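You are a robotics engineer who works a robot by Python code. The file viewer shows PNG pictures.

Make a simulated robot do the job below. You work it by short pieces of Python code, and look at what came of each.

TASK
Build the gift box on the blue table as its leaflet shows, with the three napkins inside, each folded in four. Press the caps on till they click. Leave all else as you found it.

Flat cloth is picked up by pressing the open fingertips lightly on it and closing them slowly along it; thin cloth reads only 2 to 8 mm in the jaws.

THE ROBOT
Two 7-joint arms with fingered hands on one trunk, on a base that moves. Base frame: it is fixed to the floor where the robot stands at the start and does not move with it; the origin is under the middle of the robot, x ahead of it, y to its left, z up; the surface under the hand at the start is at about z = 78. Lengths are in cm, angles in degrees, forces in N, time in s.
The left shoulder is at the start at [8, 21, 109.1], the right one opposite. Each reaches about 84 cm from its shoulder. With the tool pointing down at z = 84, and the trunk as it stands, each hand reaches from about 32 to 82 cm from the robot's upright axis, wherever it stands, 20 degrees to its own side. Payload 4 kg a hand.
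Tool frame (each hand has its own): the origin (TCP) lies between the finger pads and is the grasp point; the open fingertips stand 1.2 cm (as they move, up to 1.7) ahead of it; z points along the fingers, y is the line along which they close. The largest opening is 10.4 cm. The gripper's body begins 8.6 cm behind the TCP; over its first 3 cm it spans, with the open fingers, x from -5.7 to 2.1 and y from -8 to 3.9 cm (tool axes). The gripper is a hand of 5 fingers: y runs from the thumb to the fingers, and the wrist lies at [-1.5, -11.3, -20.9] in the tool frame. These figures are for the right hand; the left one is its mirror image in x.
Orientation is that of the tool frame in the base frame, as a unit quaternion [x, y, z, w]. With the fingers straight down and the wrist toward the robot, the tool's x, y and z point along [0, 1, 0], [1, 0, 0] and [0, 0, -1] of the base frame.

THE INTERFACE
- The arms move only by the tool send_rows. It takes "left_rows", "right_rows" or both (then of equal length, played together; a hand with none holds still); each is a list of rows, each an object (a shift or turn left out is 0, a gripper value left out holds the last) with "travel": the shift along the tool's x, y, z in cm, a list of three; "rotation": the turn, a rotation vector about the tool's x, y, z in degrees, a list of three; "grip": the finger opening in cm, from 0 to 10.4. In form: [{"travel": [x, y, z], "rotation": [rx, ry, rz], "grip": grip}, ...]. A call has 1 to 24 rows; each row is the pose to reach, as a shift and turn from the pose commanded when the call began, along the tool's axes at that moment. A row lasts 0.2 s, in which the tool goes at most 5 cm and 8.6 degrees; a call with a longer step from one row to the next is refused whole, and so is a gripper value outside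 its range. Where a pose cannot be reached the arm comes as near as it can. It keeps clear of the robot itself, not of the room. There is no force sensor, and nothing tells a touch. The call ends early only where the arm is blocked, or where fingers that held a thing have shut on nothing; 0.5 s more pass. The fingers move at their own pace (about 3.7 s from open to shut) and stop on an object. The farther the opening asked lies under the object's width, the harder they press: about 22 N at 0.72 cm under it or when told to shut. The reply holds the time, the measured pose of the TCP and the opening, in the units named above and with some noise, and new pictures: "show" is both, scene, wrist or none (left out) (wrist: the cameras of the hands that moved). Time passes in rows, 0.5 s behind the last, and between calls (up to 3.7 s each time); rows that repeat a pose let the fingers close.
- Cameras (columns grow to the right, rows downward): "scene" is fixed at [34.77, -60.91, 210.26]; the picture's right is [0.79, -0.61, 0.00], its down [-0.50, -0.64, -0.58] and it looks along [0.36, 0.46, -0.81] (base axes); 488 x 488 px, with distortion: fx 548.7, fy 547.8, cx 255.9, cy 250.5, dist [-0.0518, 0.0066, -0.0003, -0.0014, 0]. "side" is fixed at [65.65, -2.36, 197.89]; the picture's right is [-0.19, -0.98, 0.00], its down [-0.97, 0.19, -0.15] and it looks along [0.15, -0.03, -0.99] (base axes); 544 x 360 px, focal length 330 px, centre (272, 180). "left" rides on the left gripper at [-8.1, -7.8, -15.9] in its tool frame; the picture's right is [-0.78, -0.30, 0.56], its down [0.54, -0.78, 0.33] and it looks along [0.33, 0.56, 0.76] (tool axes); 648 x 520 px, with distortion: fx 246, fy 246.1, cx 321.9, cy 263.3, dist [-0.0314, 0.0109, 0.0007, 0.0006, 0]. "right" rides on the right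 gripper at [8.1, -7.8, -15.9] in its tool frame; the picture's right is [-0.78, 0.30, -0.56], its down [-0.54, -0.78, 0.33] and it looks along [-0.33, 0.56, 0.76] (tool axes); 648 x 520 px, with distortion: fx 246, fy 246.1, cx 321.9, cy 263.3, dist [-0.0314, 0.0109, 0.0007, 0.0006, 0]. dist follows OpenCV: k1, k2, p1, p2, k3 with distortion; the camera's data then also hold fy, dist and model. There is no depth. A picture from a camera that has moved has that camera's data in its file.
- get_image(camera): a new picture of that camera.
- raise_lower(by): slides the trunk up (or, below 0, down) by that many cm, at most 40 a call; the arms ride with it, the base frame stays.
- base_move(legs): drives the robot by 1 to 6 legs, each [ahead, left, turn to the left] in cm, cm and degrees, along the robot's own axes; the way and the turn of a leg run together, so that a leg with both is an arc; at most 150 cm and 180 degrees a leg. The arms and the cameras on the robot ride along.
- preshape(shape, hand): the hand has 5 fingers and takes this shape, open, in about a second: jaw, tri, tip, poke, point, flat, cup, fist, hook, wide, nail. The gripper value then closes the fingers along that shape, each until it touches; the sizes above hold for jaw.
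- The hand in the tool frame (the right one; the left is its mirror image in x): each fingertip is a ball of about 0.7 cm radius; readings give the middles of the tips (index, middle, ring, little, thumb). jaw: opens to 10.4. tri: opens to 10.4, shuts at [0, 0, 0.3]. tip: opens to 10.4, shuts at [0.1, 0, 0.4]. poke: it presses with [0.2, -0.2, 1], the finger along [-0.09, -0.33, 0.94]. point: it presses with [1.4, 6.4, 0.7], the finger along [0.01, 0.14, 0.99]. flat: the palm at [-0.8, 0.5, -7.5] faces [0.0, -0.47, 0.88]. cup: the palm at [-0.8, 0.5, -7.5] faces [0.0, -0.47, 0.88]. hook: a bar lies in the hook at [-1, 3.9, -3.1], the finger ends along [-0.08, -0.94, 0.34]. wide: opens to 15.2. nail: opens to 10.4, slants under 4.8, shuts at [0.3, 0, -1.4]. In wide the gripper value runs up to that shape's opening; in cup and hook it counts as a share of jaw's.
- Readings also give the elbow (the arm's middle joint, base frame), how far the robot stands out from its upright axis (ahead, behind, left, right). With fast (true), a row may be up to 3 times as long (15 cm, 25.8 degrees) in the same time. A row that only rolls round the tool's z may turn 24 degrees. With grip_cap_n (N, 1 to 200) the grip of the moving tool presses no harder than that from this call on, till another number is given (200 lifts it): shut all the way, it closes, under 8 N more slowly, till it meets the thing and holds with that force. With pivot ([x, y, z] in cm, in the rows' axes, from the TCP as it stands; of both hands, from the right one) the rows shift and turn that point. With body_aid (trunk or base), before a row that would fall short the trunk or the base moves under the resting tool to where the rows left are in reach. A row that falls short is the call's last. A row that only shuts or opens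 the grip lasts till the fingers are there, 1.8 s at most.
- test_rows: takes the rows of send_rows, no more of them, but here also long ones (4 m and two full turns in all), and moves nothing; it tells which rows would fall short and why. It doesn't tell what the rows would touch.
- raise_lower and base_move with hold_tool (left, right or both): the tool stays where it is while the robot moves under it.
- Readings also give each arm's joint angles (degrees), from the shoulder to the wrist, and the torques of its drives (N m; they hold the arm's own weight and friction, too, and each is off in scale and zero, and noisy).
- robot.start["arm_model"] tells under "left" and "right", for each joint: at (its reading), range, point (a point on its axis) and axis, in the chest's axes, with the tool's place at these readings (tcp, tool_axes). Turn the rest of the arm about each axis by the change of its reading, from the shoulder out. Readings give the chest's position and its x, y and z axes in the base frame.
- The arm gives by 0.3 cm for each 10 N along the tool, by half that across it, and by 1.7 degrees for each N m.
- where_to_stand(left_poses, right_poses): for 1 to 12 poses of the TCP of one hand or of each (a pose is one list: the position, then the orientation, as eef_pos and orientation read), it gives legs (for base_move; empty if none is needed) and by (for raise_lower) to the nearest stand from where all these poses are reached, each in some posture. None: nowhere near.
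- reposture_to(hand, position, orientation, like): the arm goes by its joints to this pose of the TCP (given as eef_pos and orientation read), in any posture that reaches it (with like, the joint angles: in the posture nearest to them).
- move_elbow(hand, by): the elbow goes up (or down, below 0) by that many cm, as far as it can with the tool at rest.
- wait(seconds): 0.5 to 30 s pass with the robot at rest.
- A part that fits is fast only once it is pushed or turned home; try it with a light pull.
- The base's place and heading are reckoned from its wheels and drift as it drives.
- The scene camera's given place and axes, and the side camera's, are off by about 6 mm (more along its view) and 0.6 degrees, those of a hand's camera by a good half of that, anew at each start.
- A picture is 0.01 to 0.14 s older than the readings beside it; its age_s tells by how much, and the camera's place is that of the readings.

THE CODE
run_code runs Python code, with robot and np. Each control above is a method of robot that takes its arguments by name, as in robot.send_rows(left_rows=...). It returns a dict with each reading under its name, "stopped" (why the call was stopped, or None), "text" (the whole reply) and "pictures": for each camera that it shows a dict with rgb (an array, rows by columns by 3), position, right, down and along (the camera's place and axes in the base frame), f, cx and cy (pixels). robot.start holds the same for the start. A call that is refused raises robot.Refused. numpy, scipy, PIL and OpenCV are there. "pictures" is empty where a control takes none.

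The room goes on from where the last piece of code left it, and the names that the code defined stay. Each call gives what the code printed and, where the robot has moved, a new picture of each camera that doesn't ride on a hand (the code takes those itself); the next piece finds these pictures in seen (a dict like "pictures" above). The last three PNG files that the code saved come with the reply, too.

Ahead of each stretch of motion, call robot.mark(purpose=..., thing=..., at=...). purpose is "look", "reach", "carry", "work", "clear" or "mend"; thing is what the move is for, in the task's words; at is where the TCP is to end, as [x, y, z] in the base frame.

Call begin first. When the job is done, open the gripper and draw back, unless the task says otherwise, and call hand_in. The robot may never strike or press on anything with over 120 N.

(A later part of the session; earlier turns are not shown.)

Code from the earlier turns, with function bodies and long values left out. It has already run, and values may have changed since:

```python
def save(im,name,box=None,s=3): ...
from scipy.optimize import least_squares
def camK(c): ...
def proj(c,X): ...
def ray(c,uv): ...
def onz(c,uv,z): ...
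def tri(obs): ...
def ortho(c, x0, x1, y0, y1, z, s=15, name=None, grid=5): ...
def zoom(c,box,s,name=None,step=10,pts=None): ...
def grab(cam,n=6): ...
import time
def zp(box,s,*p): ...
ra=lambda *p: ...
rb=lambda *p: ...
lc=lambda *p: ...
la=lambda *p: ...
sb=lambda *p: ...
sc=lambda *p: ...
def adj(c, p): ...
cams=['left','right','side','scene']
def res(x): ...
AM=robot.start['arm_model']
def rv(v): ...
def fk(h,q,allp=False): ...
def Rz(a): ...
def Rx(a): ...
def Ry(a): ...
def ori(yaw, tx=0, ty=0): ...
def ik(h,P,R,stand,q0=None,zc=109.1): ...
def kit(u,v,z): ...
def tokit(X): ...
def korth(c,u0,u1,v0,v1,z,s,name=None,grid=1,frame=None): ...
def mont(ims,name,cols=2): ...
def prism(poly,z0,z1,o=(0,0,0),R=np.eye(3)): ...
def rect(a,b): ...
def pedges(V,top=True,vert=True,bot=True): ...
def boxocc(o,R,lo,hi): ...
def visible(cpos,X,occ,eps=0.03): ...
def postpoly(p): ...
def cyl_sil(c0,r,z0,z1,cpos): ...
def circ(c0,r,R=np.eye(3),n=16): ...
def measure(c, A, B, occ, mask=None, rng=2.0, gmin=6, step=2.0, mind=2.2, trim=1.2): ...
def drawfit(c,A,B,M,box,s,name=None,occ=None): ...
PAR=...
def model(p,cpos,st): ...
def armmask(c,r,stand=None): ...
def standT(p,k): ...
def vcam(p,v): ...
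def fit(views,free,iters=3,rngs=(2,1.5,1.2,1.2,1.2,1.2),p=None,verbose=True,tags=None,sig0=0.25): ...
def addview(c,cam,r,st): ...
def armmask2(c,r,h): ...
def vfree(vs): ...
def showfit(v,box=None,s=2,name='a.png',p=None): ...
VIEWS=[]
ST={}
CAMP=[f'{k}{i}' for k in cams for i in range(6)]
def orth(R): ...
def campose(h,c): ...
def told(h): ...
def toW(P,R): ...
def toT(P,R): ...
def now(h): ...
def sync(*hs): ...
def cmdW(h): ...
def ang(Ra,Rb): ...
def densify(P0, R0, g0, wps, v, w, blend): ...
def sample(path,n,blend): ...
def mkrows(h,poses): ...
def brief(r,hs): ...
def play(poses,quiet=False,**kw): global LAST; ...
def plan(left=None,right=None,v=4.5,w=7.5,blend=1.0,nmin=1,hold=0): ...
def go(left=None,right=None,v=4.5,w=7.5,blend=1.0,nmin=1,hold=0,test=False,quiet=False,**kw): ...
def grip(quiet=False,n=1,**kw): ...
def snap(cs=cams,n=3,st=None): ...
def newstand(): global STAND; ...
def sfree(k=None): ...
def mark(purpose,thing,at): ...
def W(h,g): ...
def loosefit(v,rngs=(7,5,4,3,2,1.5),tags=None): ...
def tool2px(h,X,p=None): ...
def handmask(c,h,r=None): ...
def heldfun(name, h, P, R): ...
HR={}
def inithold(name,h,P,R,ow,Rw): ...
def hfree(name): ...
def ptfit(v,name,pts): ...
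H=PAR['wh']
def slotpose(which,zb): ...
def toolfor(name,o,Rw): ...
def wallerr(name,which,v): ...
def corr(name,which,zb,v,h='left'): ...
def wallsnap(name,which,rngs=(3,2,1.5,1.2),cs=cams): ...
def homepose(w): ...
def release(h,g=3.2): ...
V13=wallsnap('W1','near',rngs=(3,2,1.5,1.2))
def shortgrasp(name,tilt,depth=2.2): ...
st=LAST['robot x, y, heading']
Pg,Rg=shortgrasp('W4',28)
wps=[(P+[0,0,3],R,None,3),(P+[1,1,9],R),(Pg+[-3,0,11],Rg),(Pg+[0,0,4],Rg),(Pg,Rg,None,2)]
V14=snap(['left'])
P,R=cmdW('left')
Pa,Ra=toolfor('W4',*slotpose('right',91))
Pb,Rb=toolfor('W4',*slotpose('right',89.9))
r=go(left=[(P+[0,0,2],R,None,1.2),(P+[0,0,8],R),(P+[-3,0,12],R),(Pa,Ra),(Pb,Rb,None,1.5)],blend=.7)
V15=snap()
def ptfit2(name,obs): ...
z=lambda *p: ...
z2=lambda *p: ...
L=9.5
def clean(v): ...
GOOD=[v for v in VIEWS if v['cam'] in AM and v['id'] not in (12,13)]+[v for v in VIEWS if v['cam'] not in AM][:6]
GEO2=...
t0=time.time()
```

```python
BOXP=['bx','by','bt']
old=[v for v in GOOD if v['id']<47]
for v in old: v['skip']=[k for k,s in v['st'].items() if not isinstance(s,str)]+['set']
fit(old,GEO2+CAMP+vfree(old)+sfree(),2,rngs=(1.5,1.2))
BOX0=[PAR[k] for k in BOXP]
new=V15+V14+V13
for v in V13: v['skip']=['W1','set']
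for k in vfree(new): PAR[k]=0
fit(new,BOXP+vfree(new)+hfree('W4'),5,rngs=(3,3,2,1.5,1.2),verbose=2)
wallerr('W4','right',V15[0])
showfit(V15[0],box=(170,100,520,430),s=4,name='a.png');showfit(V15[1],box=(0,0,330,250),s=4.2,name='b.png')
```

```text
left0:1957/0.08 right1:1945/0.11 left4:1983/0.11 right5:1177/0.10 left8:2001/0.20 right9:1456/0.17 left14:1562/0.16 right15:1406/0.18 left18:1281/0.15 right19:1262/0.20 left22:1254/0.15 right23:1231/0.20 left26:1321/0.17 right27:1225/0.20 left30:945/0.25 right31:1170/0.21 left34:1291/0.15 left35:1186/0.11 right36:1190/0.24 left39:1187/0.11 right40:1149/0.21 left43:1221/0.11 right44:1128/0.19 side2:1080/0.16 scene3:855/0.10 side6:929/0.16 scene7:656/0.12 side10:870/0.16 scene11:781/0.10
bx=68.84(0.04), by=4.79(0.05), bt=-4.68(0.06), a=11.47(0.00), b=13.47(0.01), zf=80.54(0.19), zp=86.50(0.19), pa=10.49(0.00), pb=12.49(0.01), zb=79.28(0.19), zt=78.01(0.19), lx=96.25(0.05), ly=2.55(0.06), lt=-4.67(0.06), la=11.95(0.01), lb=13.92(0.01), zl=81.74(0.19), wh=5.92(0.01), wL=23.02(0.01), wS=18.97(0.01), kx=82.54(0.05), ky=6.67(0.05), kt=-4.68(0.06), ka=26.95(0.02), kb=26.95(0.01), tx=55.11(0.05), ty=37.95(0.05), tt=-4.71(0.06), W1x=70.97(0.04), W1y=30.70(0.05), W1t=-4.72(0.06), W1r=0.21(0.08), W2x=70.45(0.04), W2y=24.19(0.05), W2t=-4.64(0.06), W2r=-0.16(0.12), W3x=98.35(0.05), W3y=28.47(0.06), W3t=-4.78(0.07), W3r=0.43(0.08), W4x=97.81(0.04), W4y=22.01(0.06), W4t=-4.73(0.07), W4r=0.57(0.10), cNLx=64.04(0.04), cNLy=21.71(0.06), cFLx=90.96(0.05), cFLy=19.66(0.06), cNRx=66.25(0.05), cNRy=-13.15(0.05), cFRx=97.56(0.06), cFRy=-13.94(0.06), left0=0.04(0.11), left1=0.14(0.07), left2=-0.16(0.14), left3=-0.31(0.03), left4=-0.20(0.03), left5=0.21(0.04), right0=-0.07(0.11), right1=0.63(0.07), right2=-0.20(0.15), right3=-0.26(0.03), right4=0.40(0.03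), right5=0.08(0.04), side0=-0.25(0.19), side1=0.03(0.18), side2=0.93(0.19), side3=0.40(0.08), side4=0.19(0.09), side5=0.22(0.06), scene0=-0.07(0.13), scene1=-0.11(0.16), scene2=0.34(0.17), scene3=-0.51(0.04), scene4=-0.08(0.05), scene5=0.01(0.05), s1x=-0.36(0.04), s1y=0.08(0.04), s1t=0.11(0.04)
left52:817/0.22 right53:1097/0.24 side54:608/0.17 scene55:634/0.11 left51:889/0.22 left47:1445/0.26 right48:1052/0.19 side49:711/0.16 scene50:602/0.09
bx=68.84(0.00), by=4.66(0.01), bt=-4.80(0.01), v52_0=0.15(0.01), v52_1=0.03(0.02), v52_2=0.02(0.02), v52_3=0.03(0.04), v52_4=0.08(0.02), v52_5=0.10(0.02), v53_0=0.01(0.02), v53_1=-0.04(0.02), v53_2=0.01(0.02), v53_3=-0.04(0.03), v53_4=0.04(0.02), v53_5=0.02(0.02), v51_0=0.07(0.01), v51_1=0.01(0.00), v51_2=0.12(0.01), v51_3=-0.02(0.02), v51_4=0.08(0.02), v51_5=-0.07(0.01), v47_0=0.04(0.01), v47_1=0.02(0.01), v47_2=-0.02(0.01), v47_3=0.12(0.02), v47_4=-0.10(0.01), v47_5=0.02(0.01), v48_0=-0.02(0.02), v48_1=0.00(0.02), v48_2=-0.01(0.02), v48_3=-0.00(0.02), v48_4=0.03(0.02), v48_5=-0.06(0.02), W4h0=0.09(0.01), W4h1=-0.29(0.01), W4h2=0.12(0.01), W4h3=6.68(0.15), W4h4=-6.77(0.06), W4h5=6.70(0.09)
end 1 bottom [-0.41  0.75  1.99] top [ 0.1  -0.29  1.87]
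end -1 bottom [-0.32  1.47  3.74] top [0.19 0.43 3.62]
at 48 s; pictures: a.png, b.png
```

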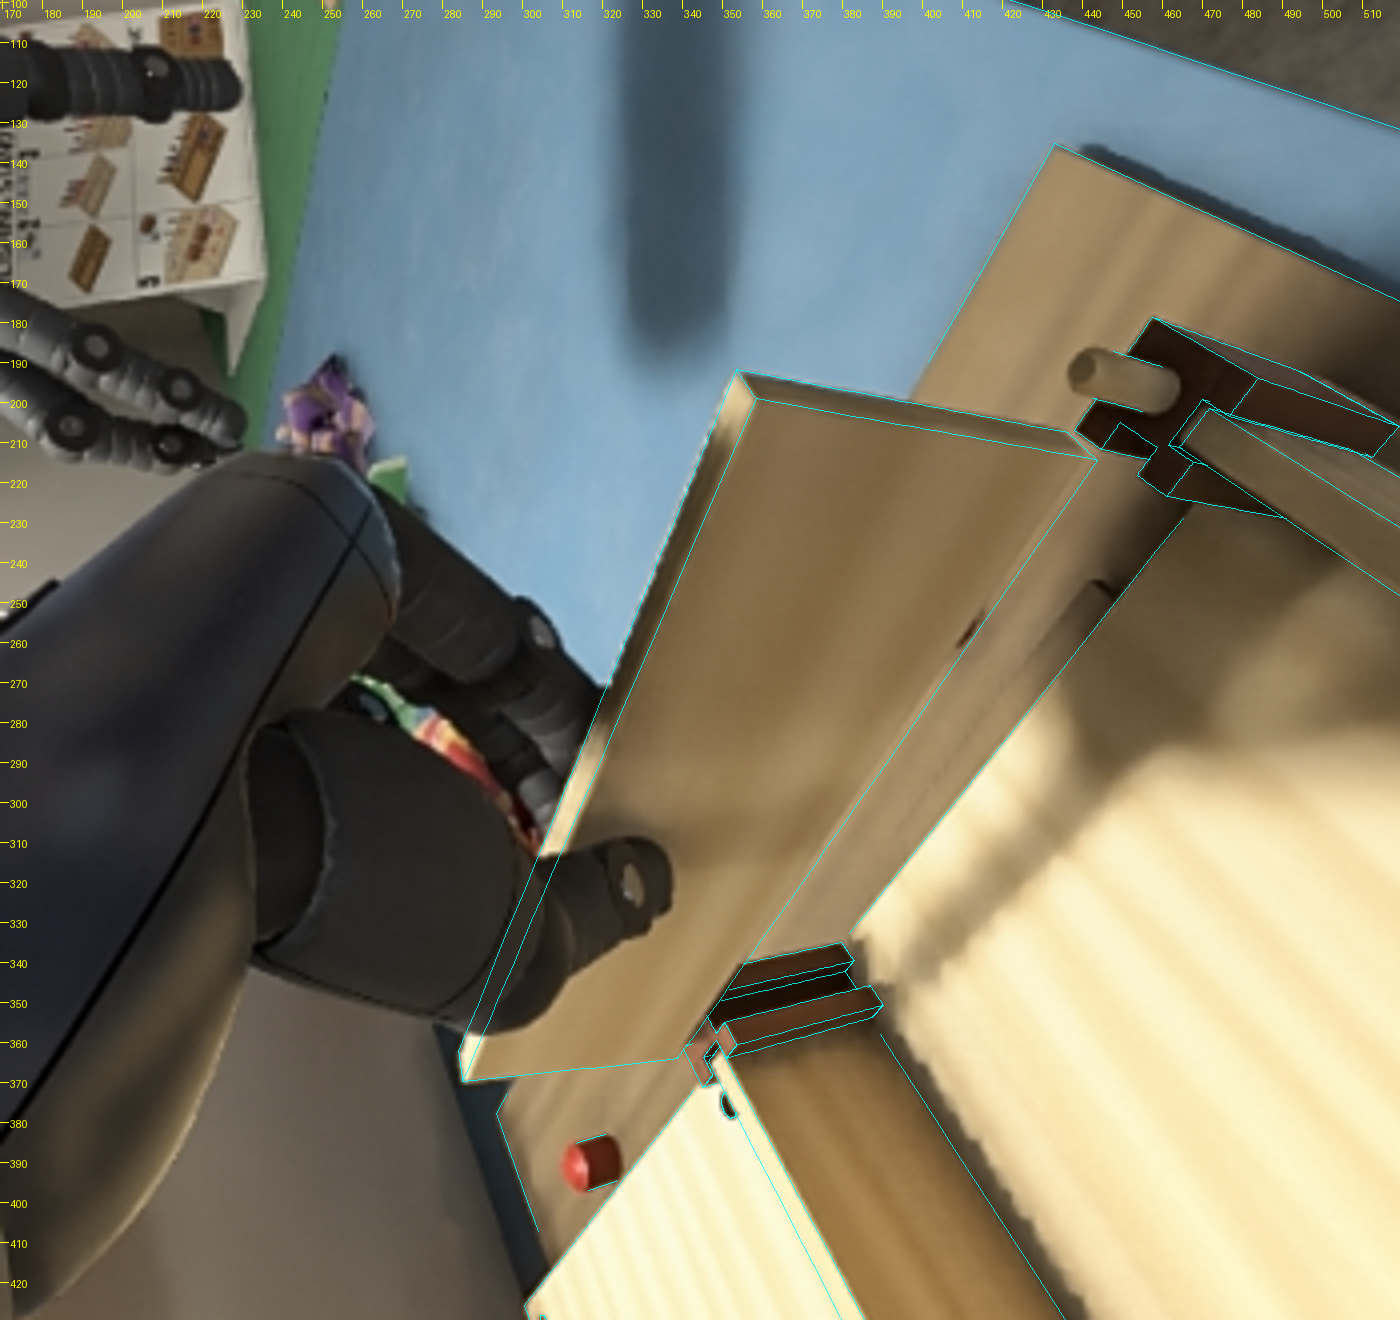

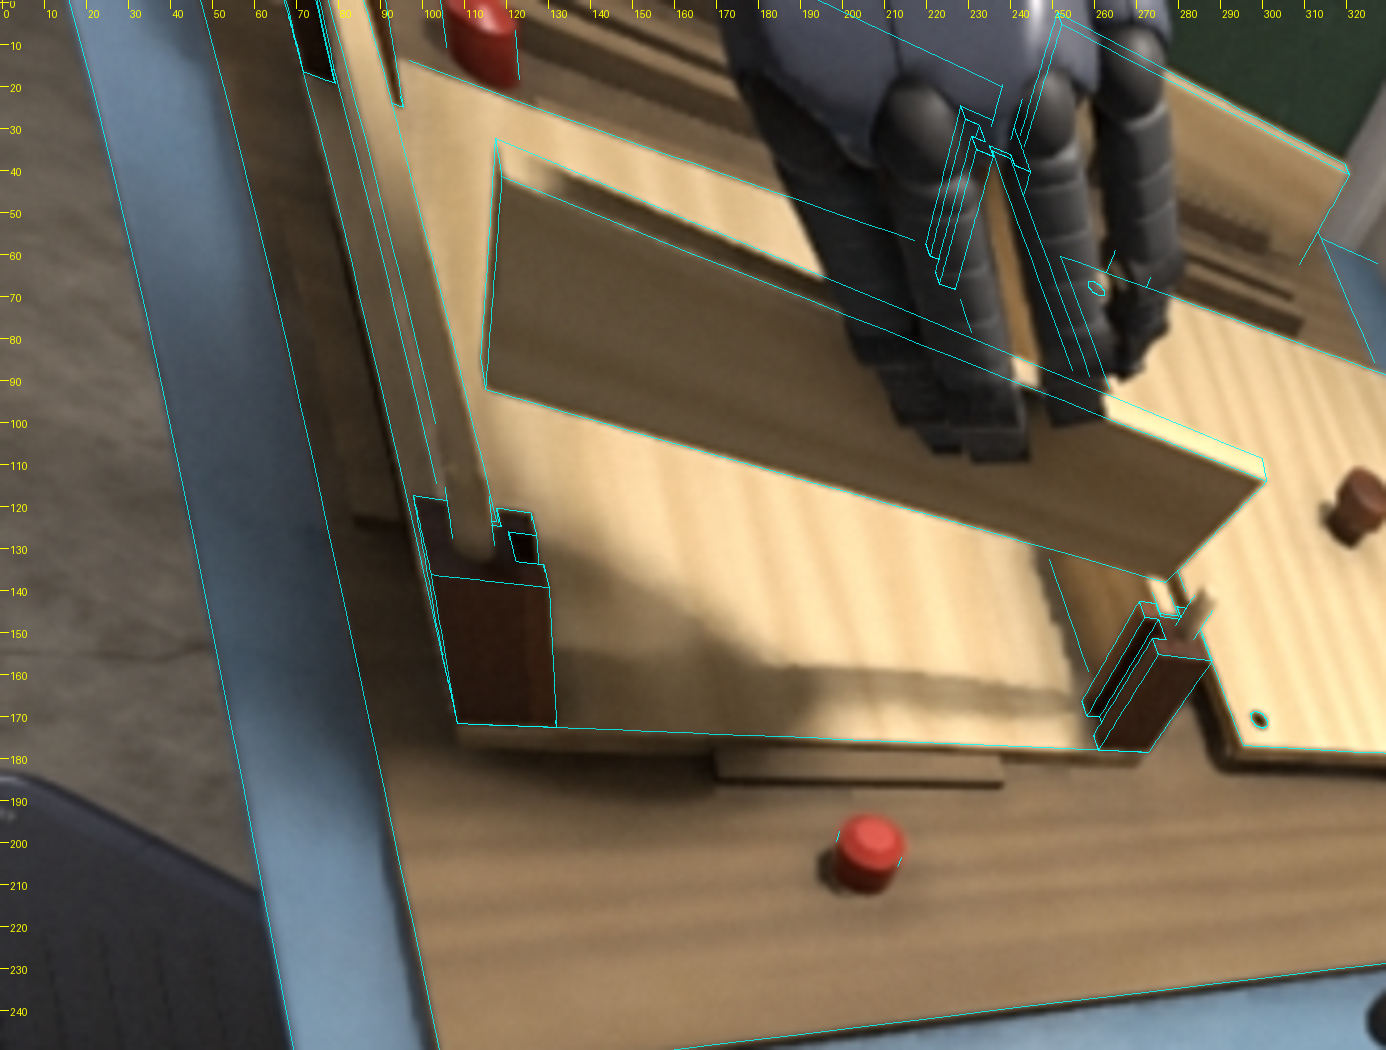

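```python
def wallsnap(name,which,rngs=(3,2,1.5,1.2),cs=cams,box=True):
    ST[name]=heldfun(name,'left',*now('left')); V=snap(cs)
    for v in V: v['skip']=['set']
    fit(V,vfree(V),2,rngs=(3,2),tags=['post','base','lid','board','pin','table'],verbose=False)
    fit(V,hfree(name)+vfree(V)+(BOXP if box else []),len(rngs),rngs=rngs); wallerr(name,which,V[0]); return V
r=go(left=[corr('W4','right',PAR['zp']+2.4,V15[0]),corr('W4','right',PAR['zp']+.5,V15[0])+(None,1.)],w=5,blend=.5)
V16=wallsnap('W4','right',rngs=(4,3,2,1.5,1.2))
showfit(V16[0],box=(220,130,520,430),s=4,name='a.png');showfit(V16[1],box=(60,20,330,200),s=5,name='b.png')
```

```text
t=49.2 stopped=None
 left: P=[67.69 -7.84 91.51] err=[-0.15  0.02  0.12] rot=[-0.11 -0.08 -0.27] open=0.07 q=[23, 89, -91, 113, 58, -43, -5]
left56:835/0.17 right57:1070/0.28 side58:599/0.16 scene59:621/0.11
W4h0=0.04(0.01), W4h1=-0.25(0.01), W4h2=0.13(0.01), W4h3=6.33(0.15), W4h4=-6.62(0.06), W4h5=6.30(0.11), bx=68.83(0.01), by=4.67(0.01), bt=-4.90(0.02)
end 1 bottom [ 0.07 -0.03  0.5 ] top [0.06 0.02 0.5 ]
end -1 bottom [ 0.07 -0.13  0.48] top [ 0.06 -0.08  0.48]
at 49 s; pictures: scene, side, a.png, b.png
```

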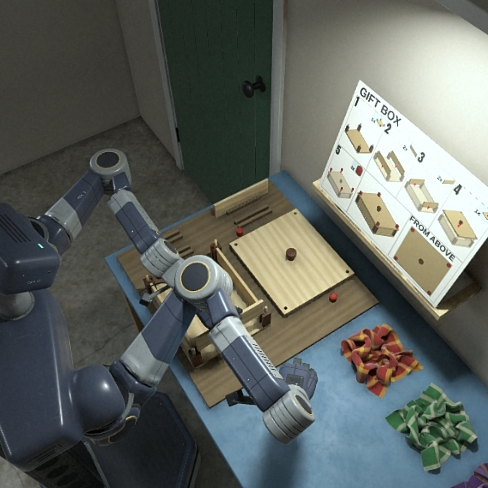

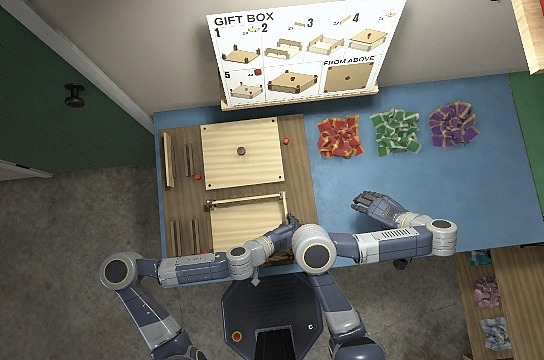

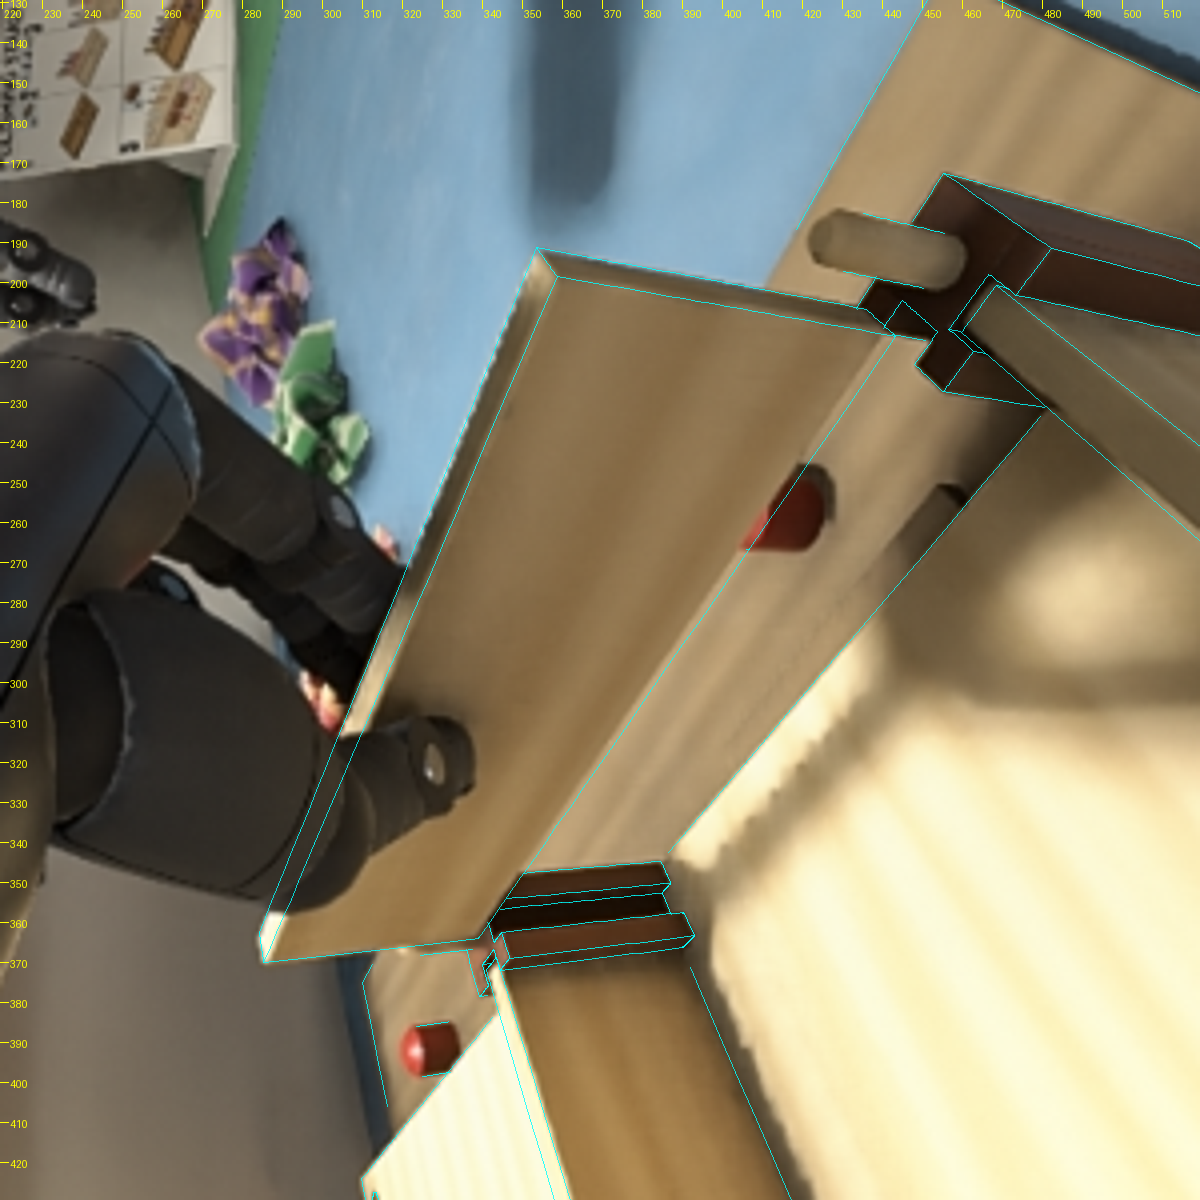

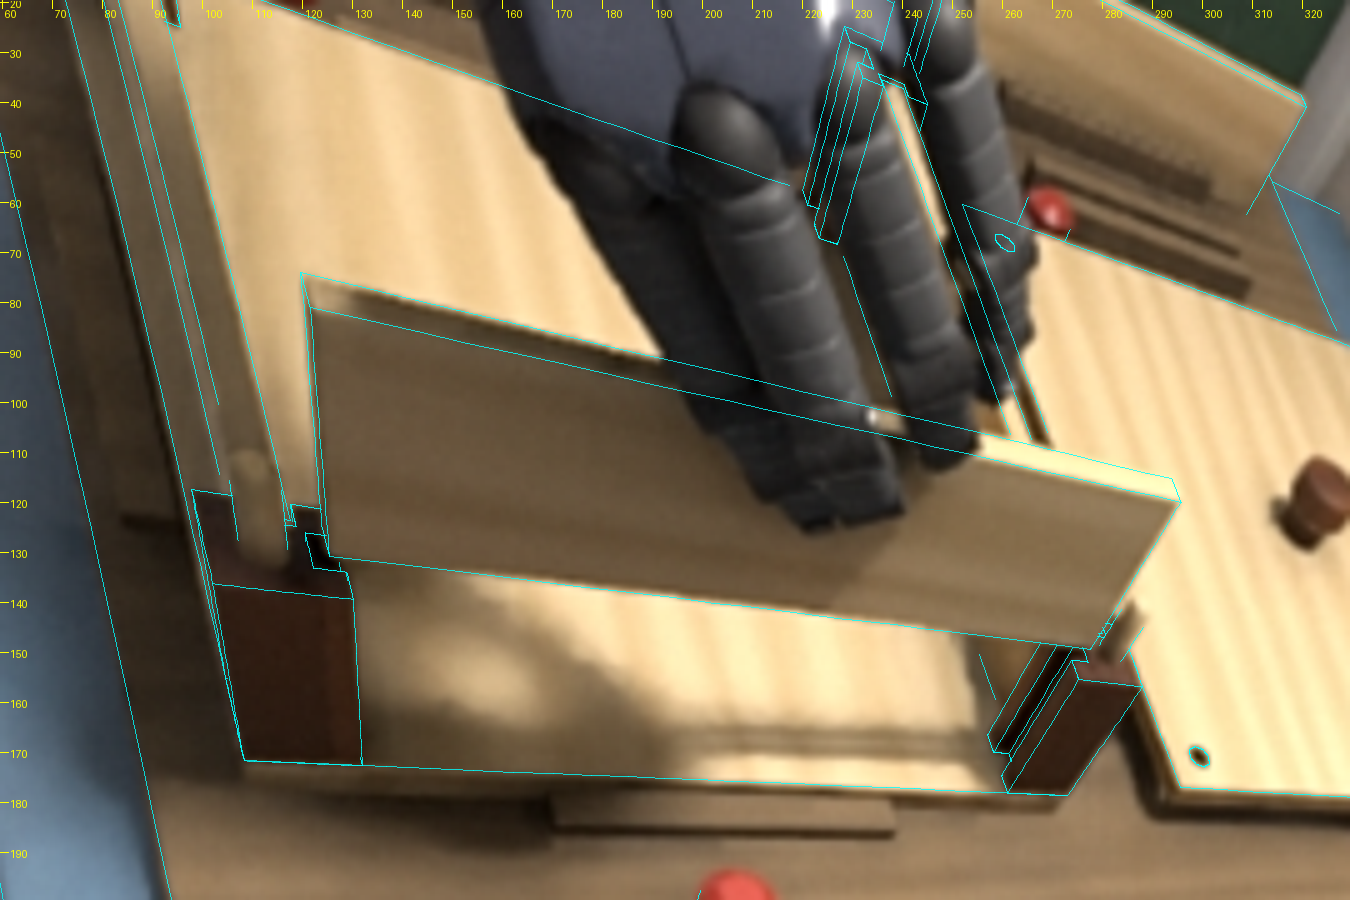

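```python
print(tokit(vcam(PAR,V16[0])['position']),now('left')[1])
Pa,Ra=corr('W4','right',PAR['zp']+.3,V16[0])
r=go(left=[(Pa,Ra,None,.15),(Pa+[0,0,-1.],Ra,None,.35)],blend=0)
V17=wallsnap('W4','right',rngs=(4,3,2,1.5,1.2))
showfit(V17[0],box=(220,130,520,430),s=4,name='a.png');showfit(V17[1],box=(60,20,330,200),s=5,name='b.png')
```

```text
[-14.27  -1.55  99.11] [[ 0.82 -0.22  0.53]
 [-0.12 -0.97 -0.22]
 [ 0.56  0.11 -0.82]]
t=50.4 stopped=None
 left: P=[67.64 -7.76 90.3 ] err=[-0.13  0.05  0.1 ] rot=[ 0.    0.13 -0.3 ] open=0.07 q=[23, 88, -92, 113, 57, -42, -6]
left60:787/0.19 right61:1049/0.22 side62:600/0.16 scene63:616/0.10
W4h0=0.03(0.01), W4h1=-0.19(0.01), W4h2=0.10(0.01), W4h3=6.45(0.14), W4h4=-6.63(0.07), W4h5=6.54(0.11), bx=68.82(0.01), by=4.67(0.01), bt=-4.85(0.02)
end 1 bottom [-0.02 -0.03 -0.73] top [-0.01 -0.06 -0.73]
end -1 bottom [-0.02  0.04 -0.67] top [-0.01  0.01 -0.67]
at 50 s; pictures: scene, side, a.png, b.png
```

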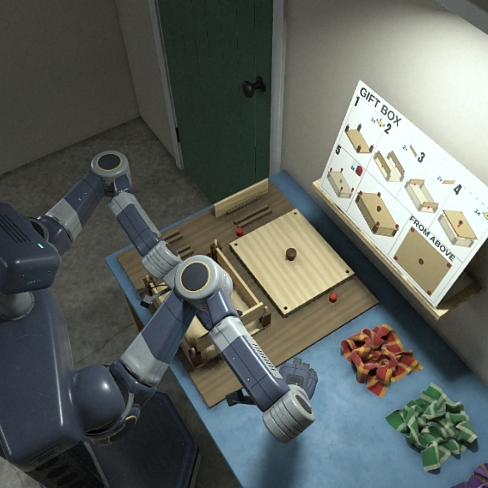

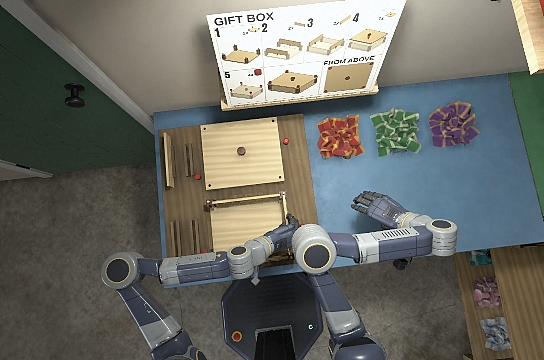

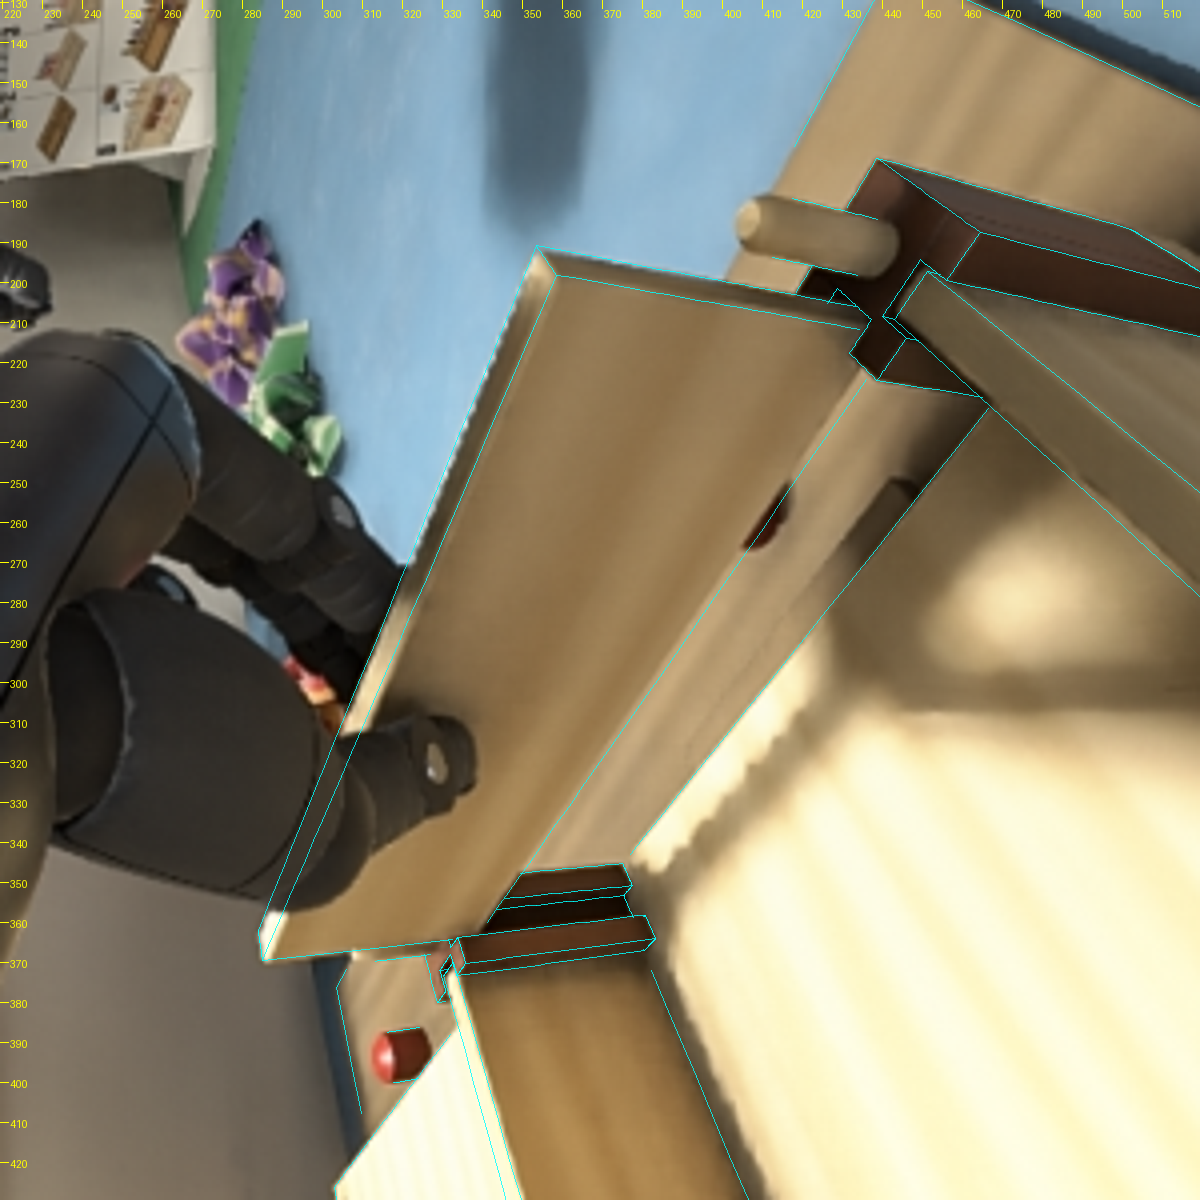

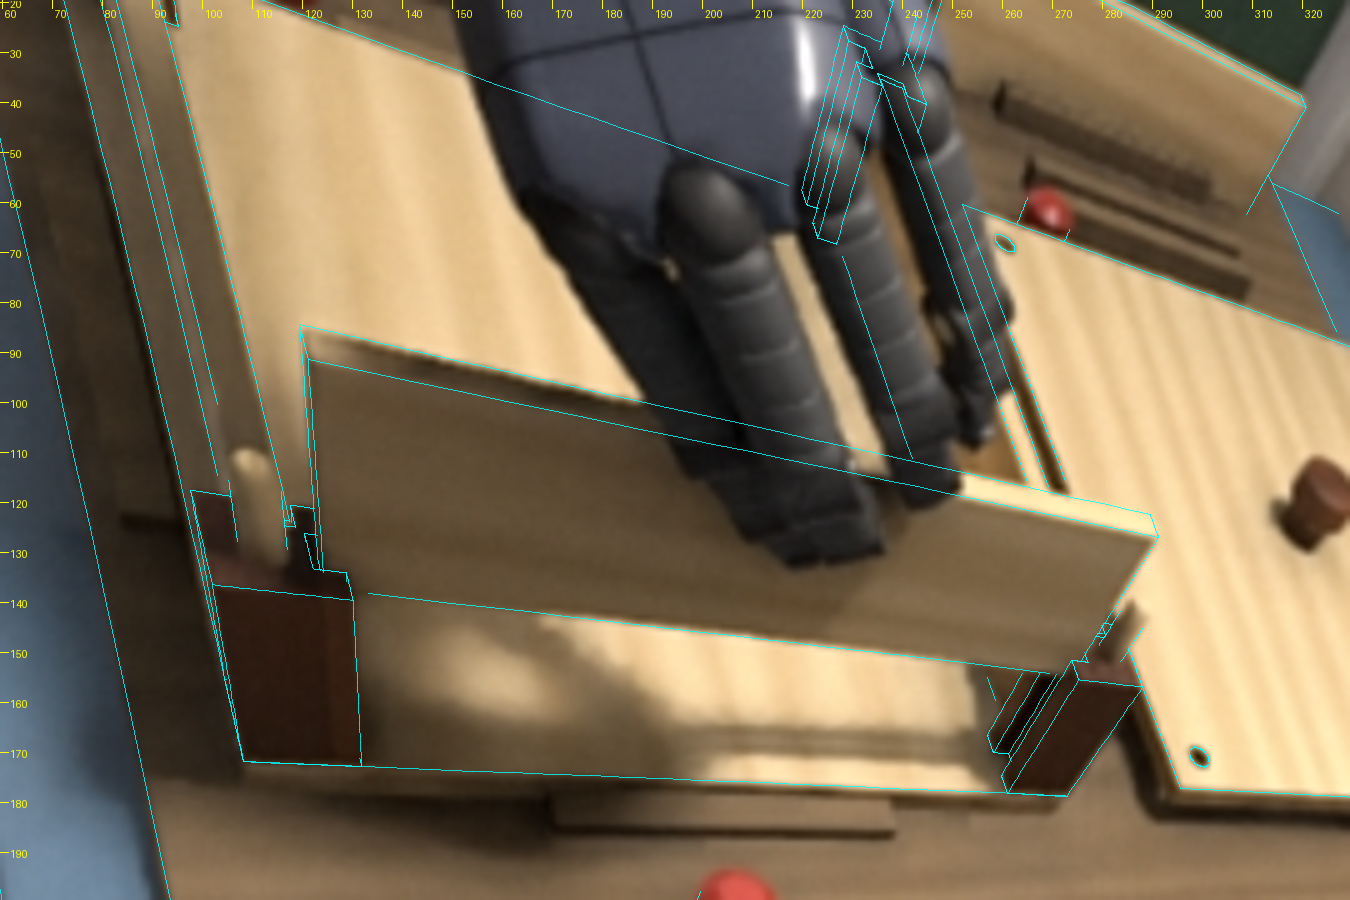

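```python
P,R=cmdW('left')
mark('work','short wall of the gift box',P+[0,0,-5.35])
r=go(left=[(P+[0,0,-4.6],R,None,1.2),(P+[0,0,-5.36],R,None,.4)],blend=0.5)
V18=wallsnap('W4','right',rngs=(3,2,1.5,1.2))
showfit(V18[1],box=(60,20,330,200),s=5,name='b.png')
HR['W3']=HR['W4']
for i,x in enumerate([0.4,-.22,.2,6.4,-4,6.4]): PAR[f'W3h{i}']=x
PAR['W3h0']=-.3
Pg,Rg=toolfor('W3',*homepose('W3')); print(Pg,Rg[:,2])
for Pq,Rq in [(Pg,Rg),(Pg+[0,0,11],Rg),toolfor('W3',*slotpose('left',91)),toolfor('W3',*slotpose('left',80.6))]:
    q,e,m,el=ik('left',*toT(Pq,Rq),st); print('   ',q.round(0),round(e,2),round(m),el.round(0))
```

```text
t=51.9 stopped=None
 left: P=[67.6  -7.8  85.03] err=[-0.17  0.01  0.19] rot=[-0.05  0.   -0.34] open=0.07 q=[24, 79, -98, 111, 46, -40, -5]
left64:561/0.20 right65:970/0.16 side66:603/0.17 scene67:606/0.11
W4h0=0.13(0.02), W4h1=-0.19(0.01), W4h2=0.10(0.01), W4h3=6.84(0.16), W4h4=-5.86(0.10), W4h5=7.29(0.16), bx=68.82(0.01), by=4.68(0.01), bt=-4.90(0.03)
end 1 bottom [ 0.11 -0.12 -5.78] top [ 0.03 -0.21 -5.78]
end -1 bottom [ 0.12  0.09 -6.05] top [ 0.03 -0.   -6.06]
[98.46 28.25 84.04] [ 0.49 -0.21 -0.85]
    [  27.   76.  -36.   16.   87.  -85. -129.] 0.01 14 [ 63.  38. 100.]
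    [  29.   85.  -39.   20.   92.  -90. -118.] 0.0 18 [ 63.  39. 105.]
    [ 67.  65. -63. 117.  99. -76. -64.] 0.0 30 [48. 50. 96.]
    [ 76.  48. -79. 116.  86. -72. -78.] 0.0 31 [42. 47. 89.]
at 52 s; pictures: scene, side, b.png
```

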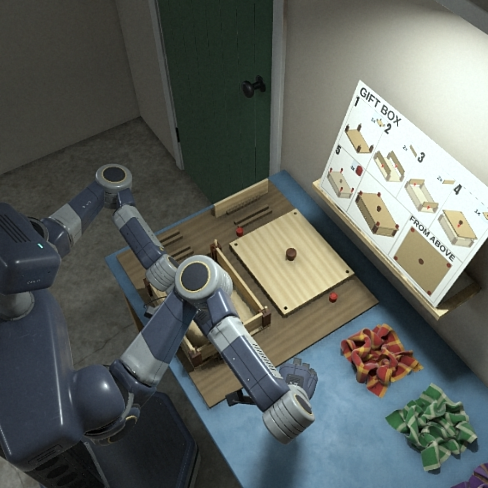

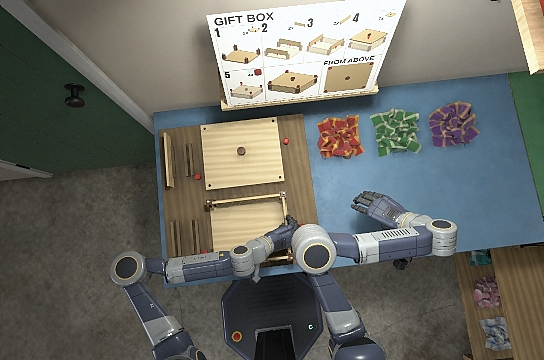

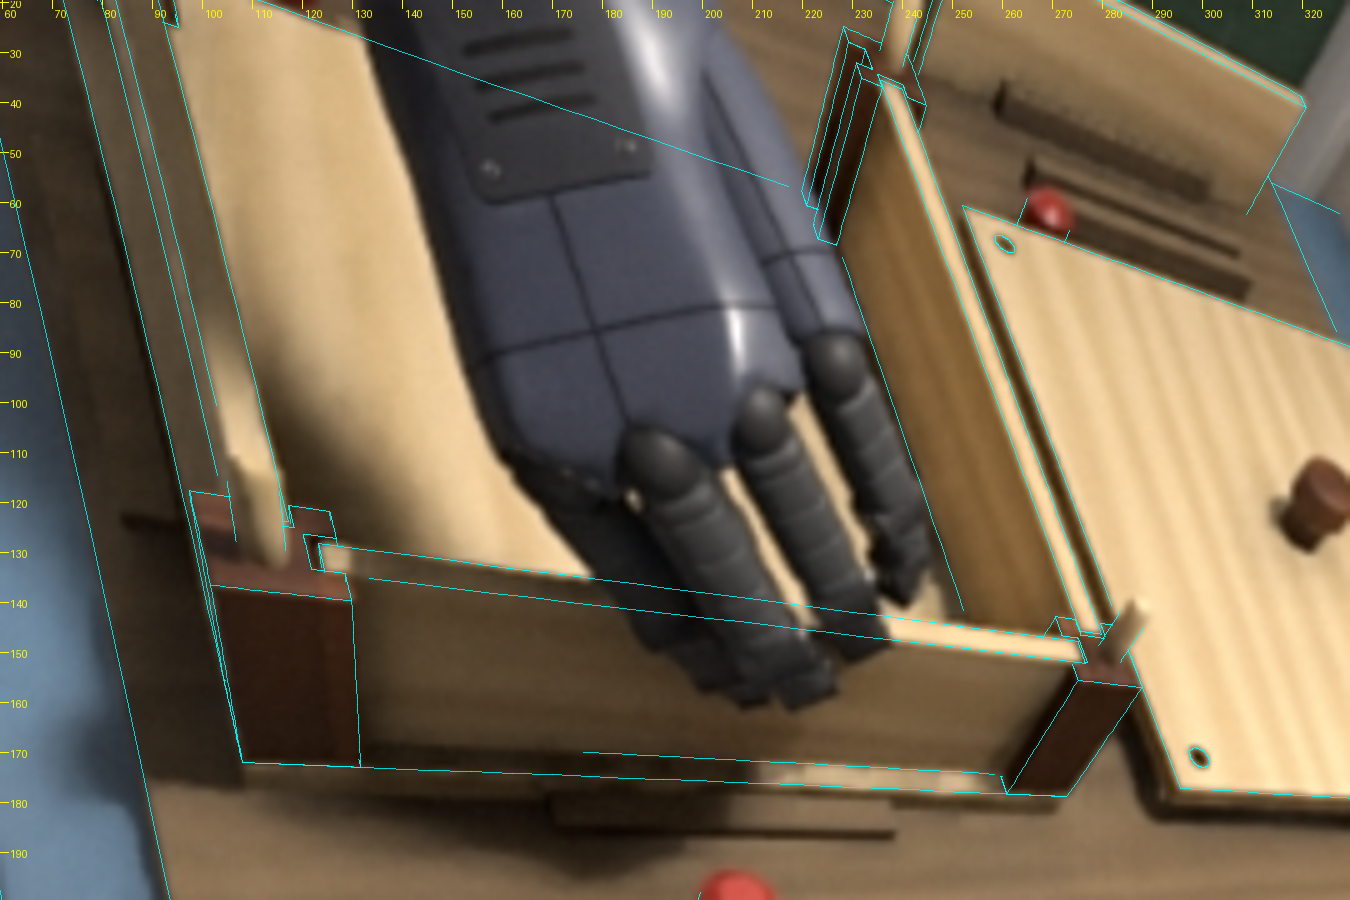

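```python
P,R=cmdW('left')
mark('clear','short wall of the gift box',P+[0,0,7])
release('left'); ST['W4']='right'
Pg=Pg+[-.2,0.1,-.75]
inithold('W3','left',Pg,Rg,*homepose('W3'))
mark('reach','last short wall of the gift box',Pg)
wps=[(P+[0,0,3],R,None,3),(P+[1,1,9],R),(Pg+[-4,0,10],Rg),(Pg+[0,0,4],Rg),(Pg,Rg,None,2)]
go(left=wps,test=True)
r=go(left=wps)
V19=snap(['left','right']); fit(V19,vfree(V19)+['W3x','W3y','W3t','W3r'],3,rngs=(3,2,1.5),verbose=2)
showfit(V19[0],name='a.png');showfit(V19[1],box=(60,0,330,200),s=5,name='b.png')
```

```text
16 rows; every row is in reach
left fingertips at the last pose, as now bent (base frame): [[97.9, 25.7, 83.1], [99.4, 25.5, 84.1], [100.5, 25.3, 85.2], [101.1, 25.2, 87.0], [99.4, 30.2, 83.0]]
t=57.5 stopped=None
 left: P=[98.34 28.16 83.36] err=[ 0.09 -0.2   0.07] rot=[-0.32  0.04 -0.32] open=3.15 q=[32, 78, -70, 20, 120, -79, -128]
left68:588/0.17 right69:1682/0.28
v68_0=0.08(0.01), v68_1=0.01(0.02), v68_2=0.13(0.02), v68_3=-0.04(0.02), v68_4=-0.00(0.03), v68_5=-0.14(0.02), v69_0=-0.05(0.02), v69_1=0.01(0.01), v69_2=0.04(0.02), v69_3=-0.03(0.02), v69_4=0.04(0.02), v69_5=-0.05(0.01), W3x=98.32(0.01), W3y=28.54(0.04), W3t=-4.74(0.08), W3r=1.42(0.41)
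at 58 s; pictures: scene, side, a.png, b.png
```

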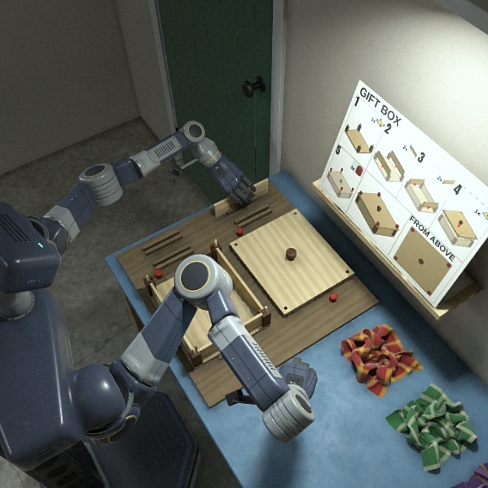

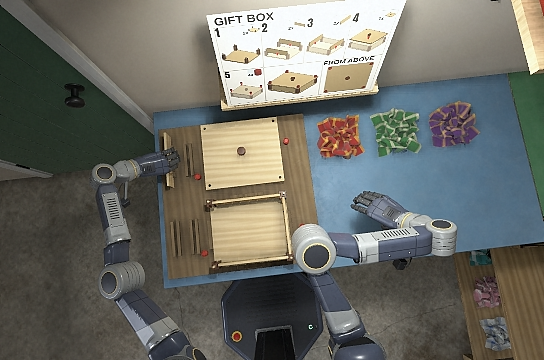

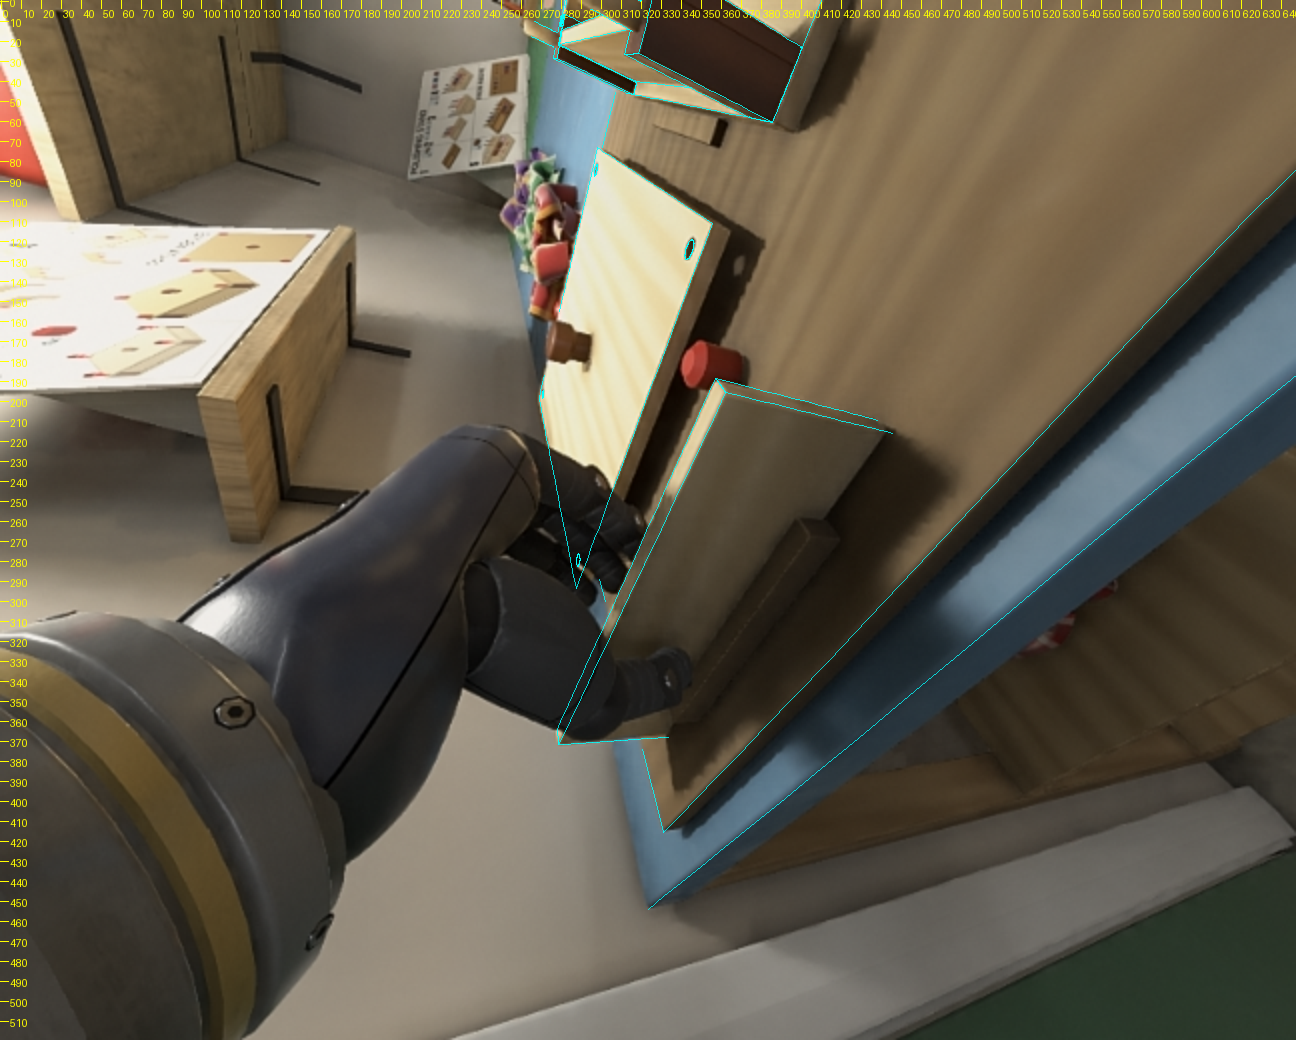

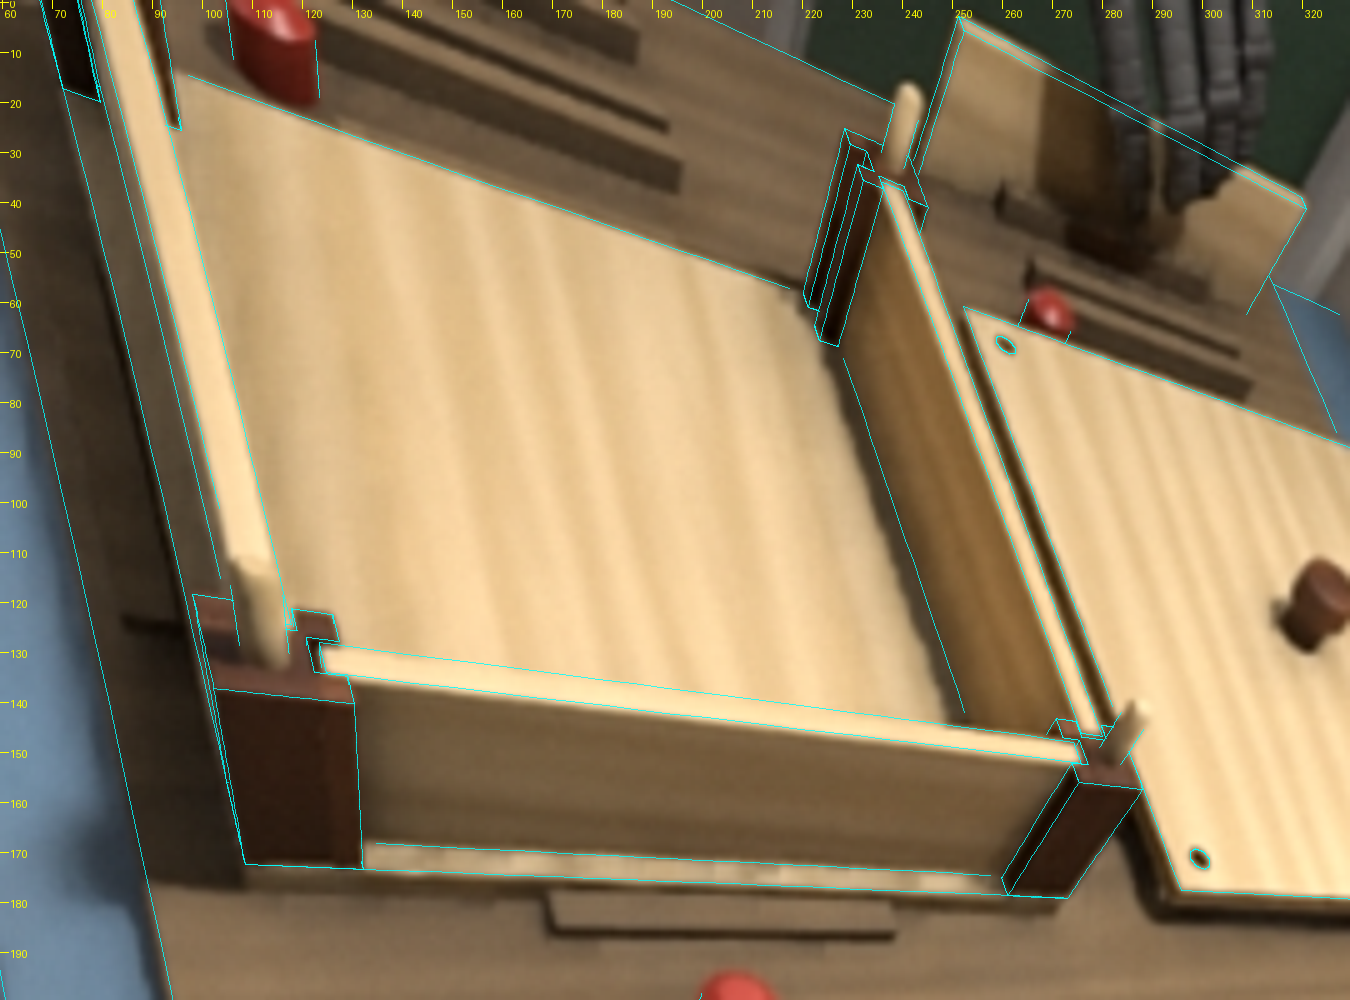

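```python
r=grip(left=0); print(r['left_fingertips'])
mark('carry','last short wall of the gift box',kit(0,12.3,91))
P,R=cmdW('left')
Pa,Ra=toolfor('W3',*slotpose('left',91)); Pb,Rb=toolfor('W3',*slotpose('left',90))
r=go(left=[(P+[0,0,2],R,None,1.2),(P+[0,0,7],R),(P+[-4,0,12],R),(Pa,Ra),(Pb,Rb,None,1.5)],blend=.7)
print(r['left_fingertips'])
ST['W3']=heldfun('W3','left',*now('left')); V20=snap()
showfit(V20[0],box=(220,100,520,430),s=4,name='a.png');showfit(V20[3],box=(100,180,260,320),s=8,name='b.png')
```

```text
t=59.6 stopped=None
 left: P=[98.37 28.17 83.41] err=[ 0.12 -0.18  0.12] rot=[-0.31 -0.01 -0.27] open=0.18 q=[32, 78, -70, 20, 120, -79, -128]
[[-0.89, 0.55, 0.39], [1.08, 0.63, 0.21], [2.7, 0.36, 0.03], [4.31, 0.19, -1.17], [-0.07, -1.2, 0.28]]
t=62.9 stopped=None
 left: P=[69.77 16.83 93.99] err=[ 0.    0.02 -0.03] rot=[-0.41 -0.1  -0.17] open=0.11 q=[76, 82, -79, 118, 112, -56, -71]
[[-0.59, 0.7, 0.34], [1.08, 0.63, 0.21], [2.7, 0.2, -0.06], [4.31, 0.19, -1.17], [-0.07, -1.11, 0.34]]
at 63 s; pictures: scene, side, a.png, b.png
```

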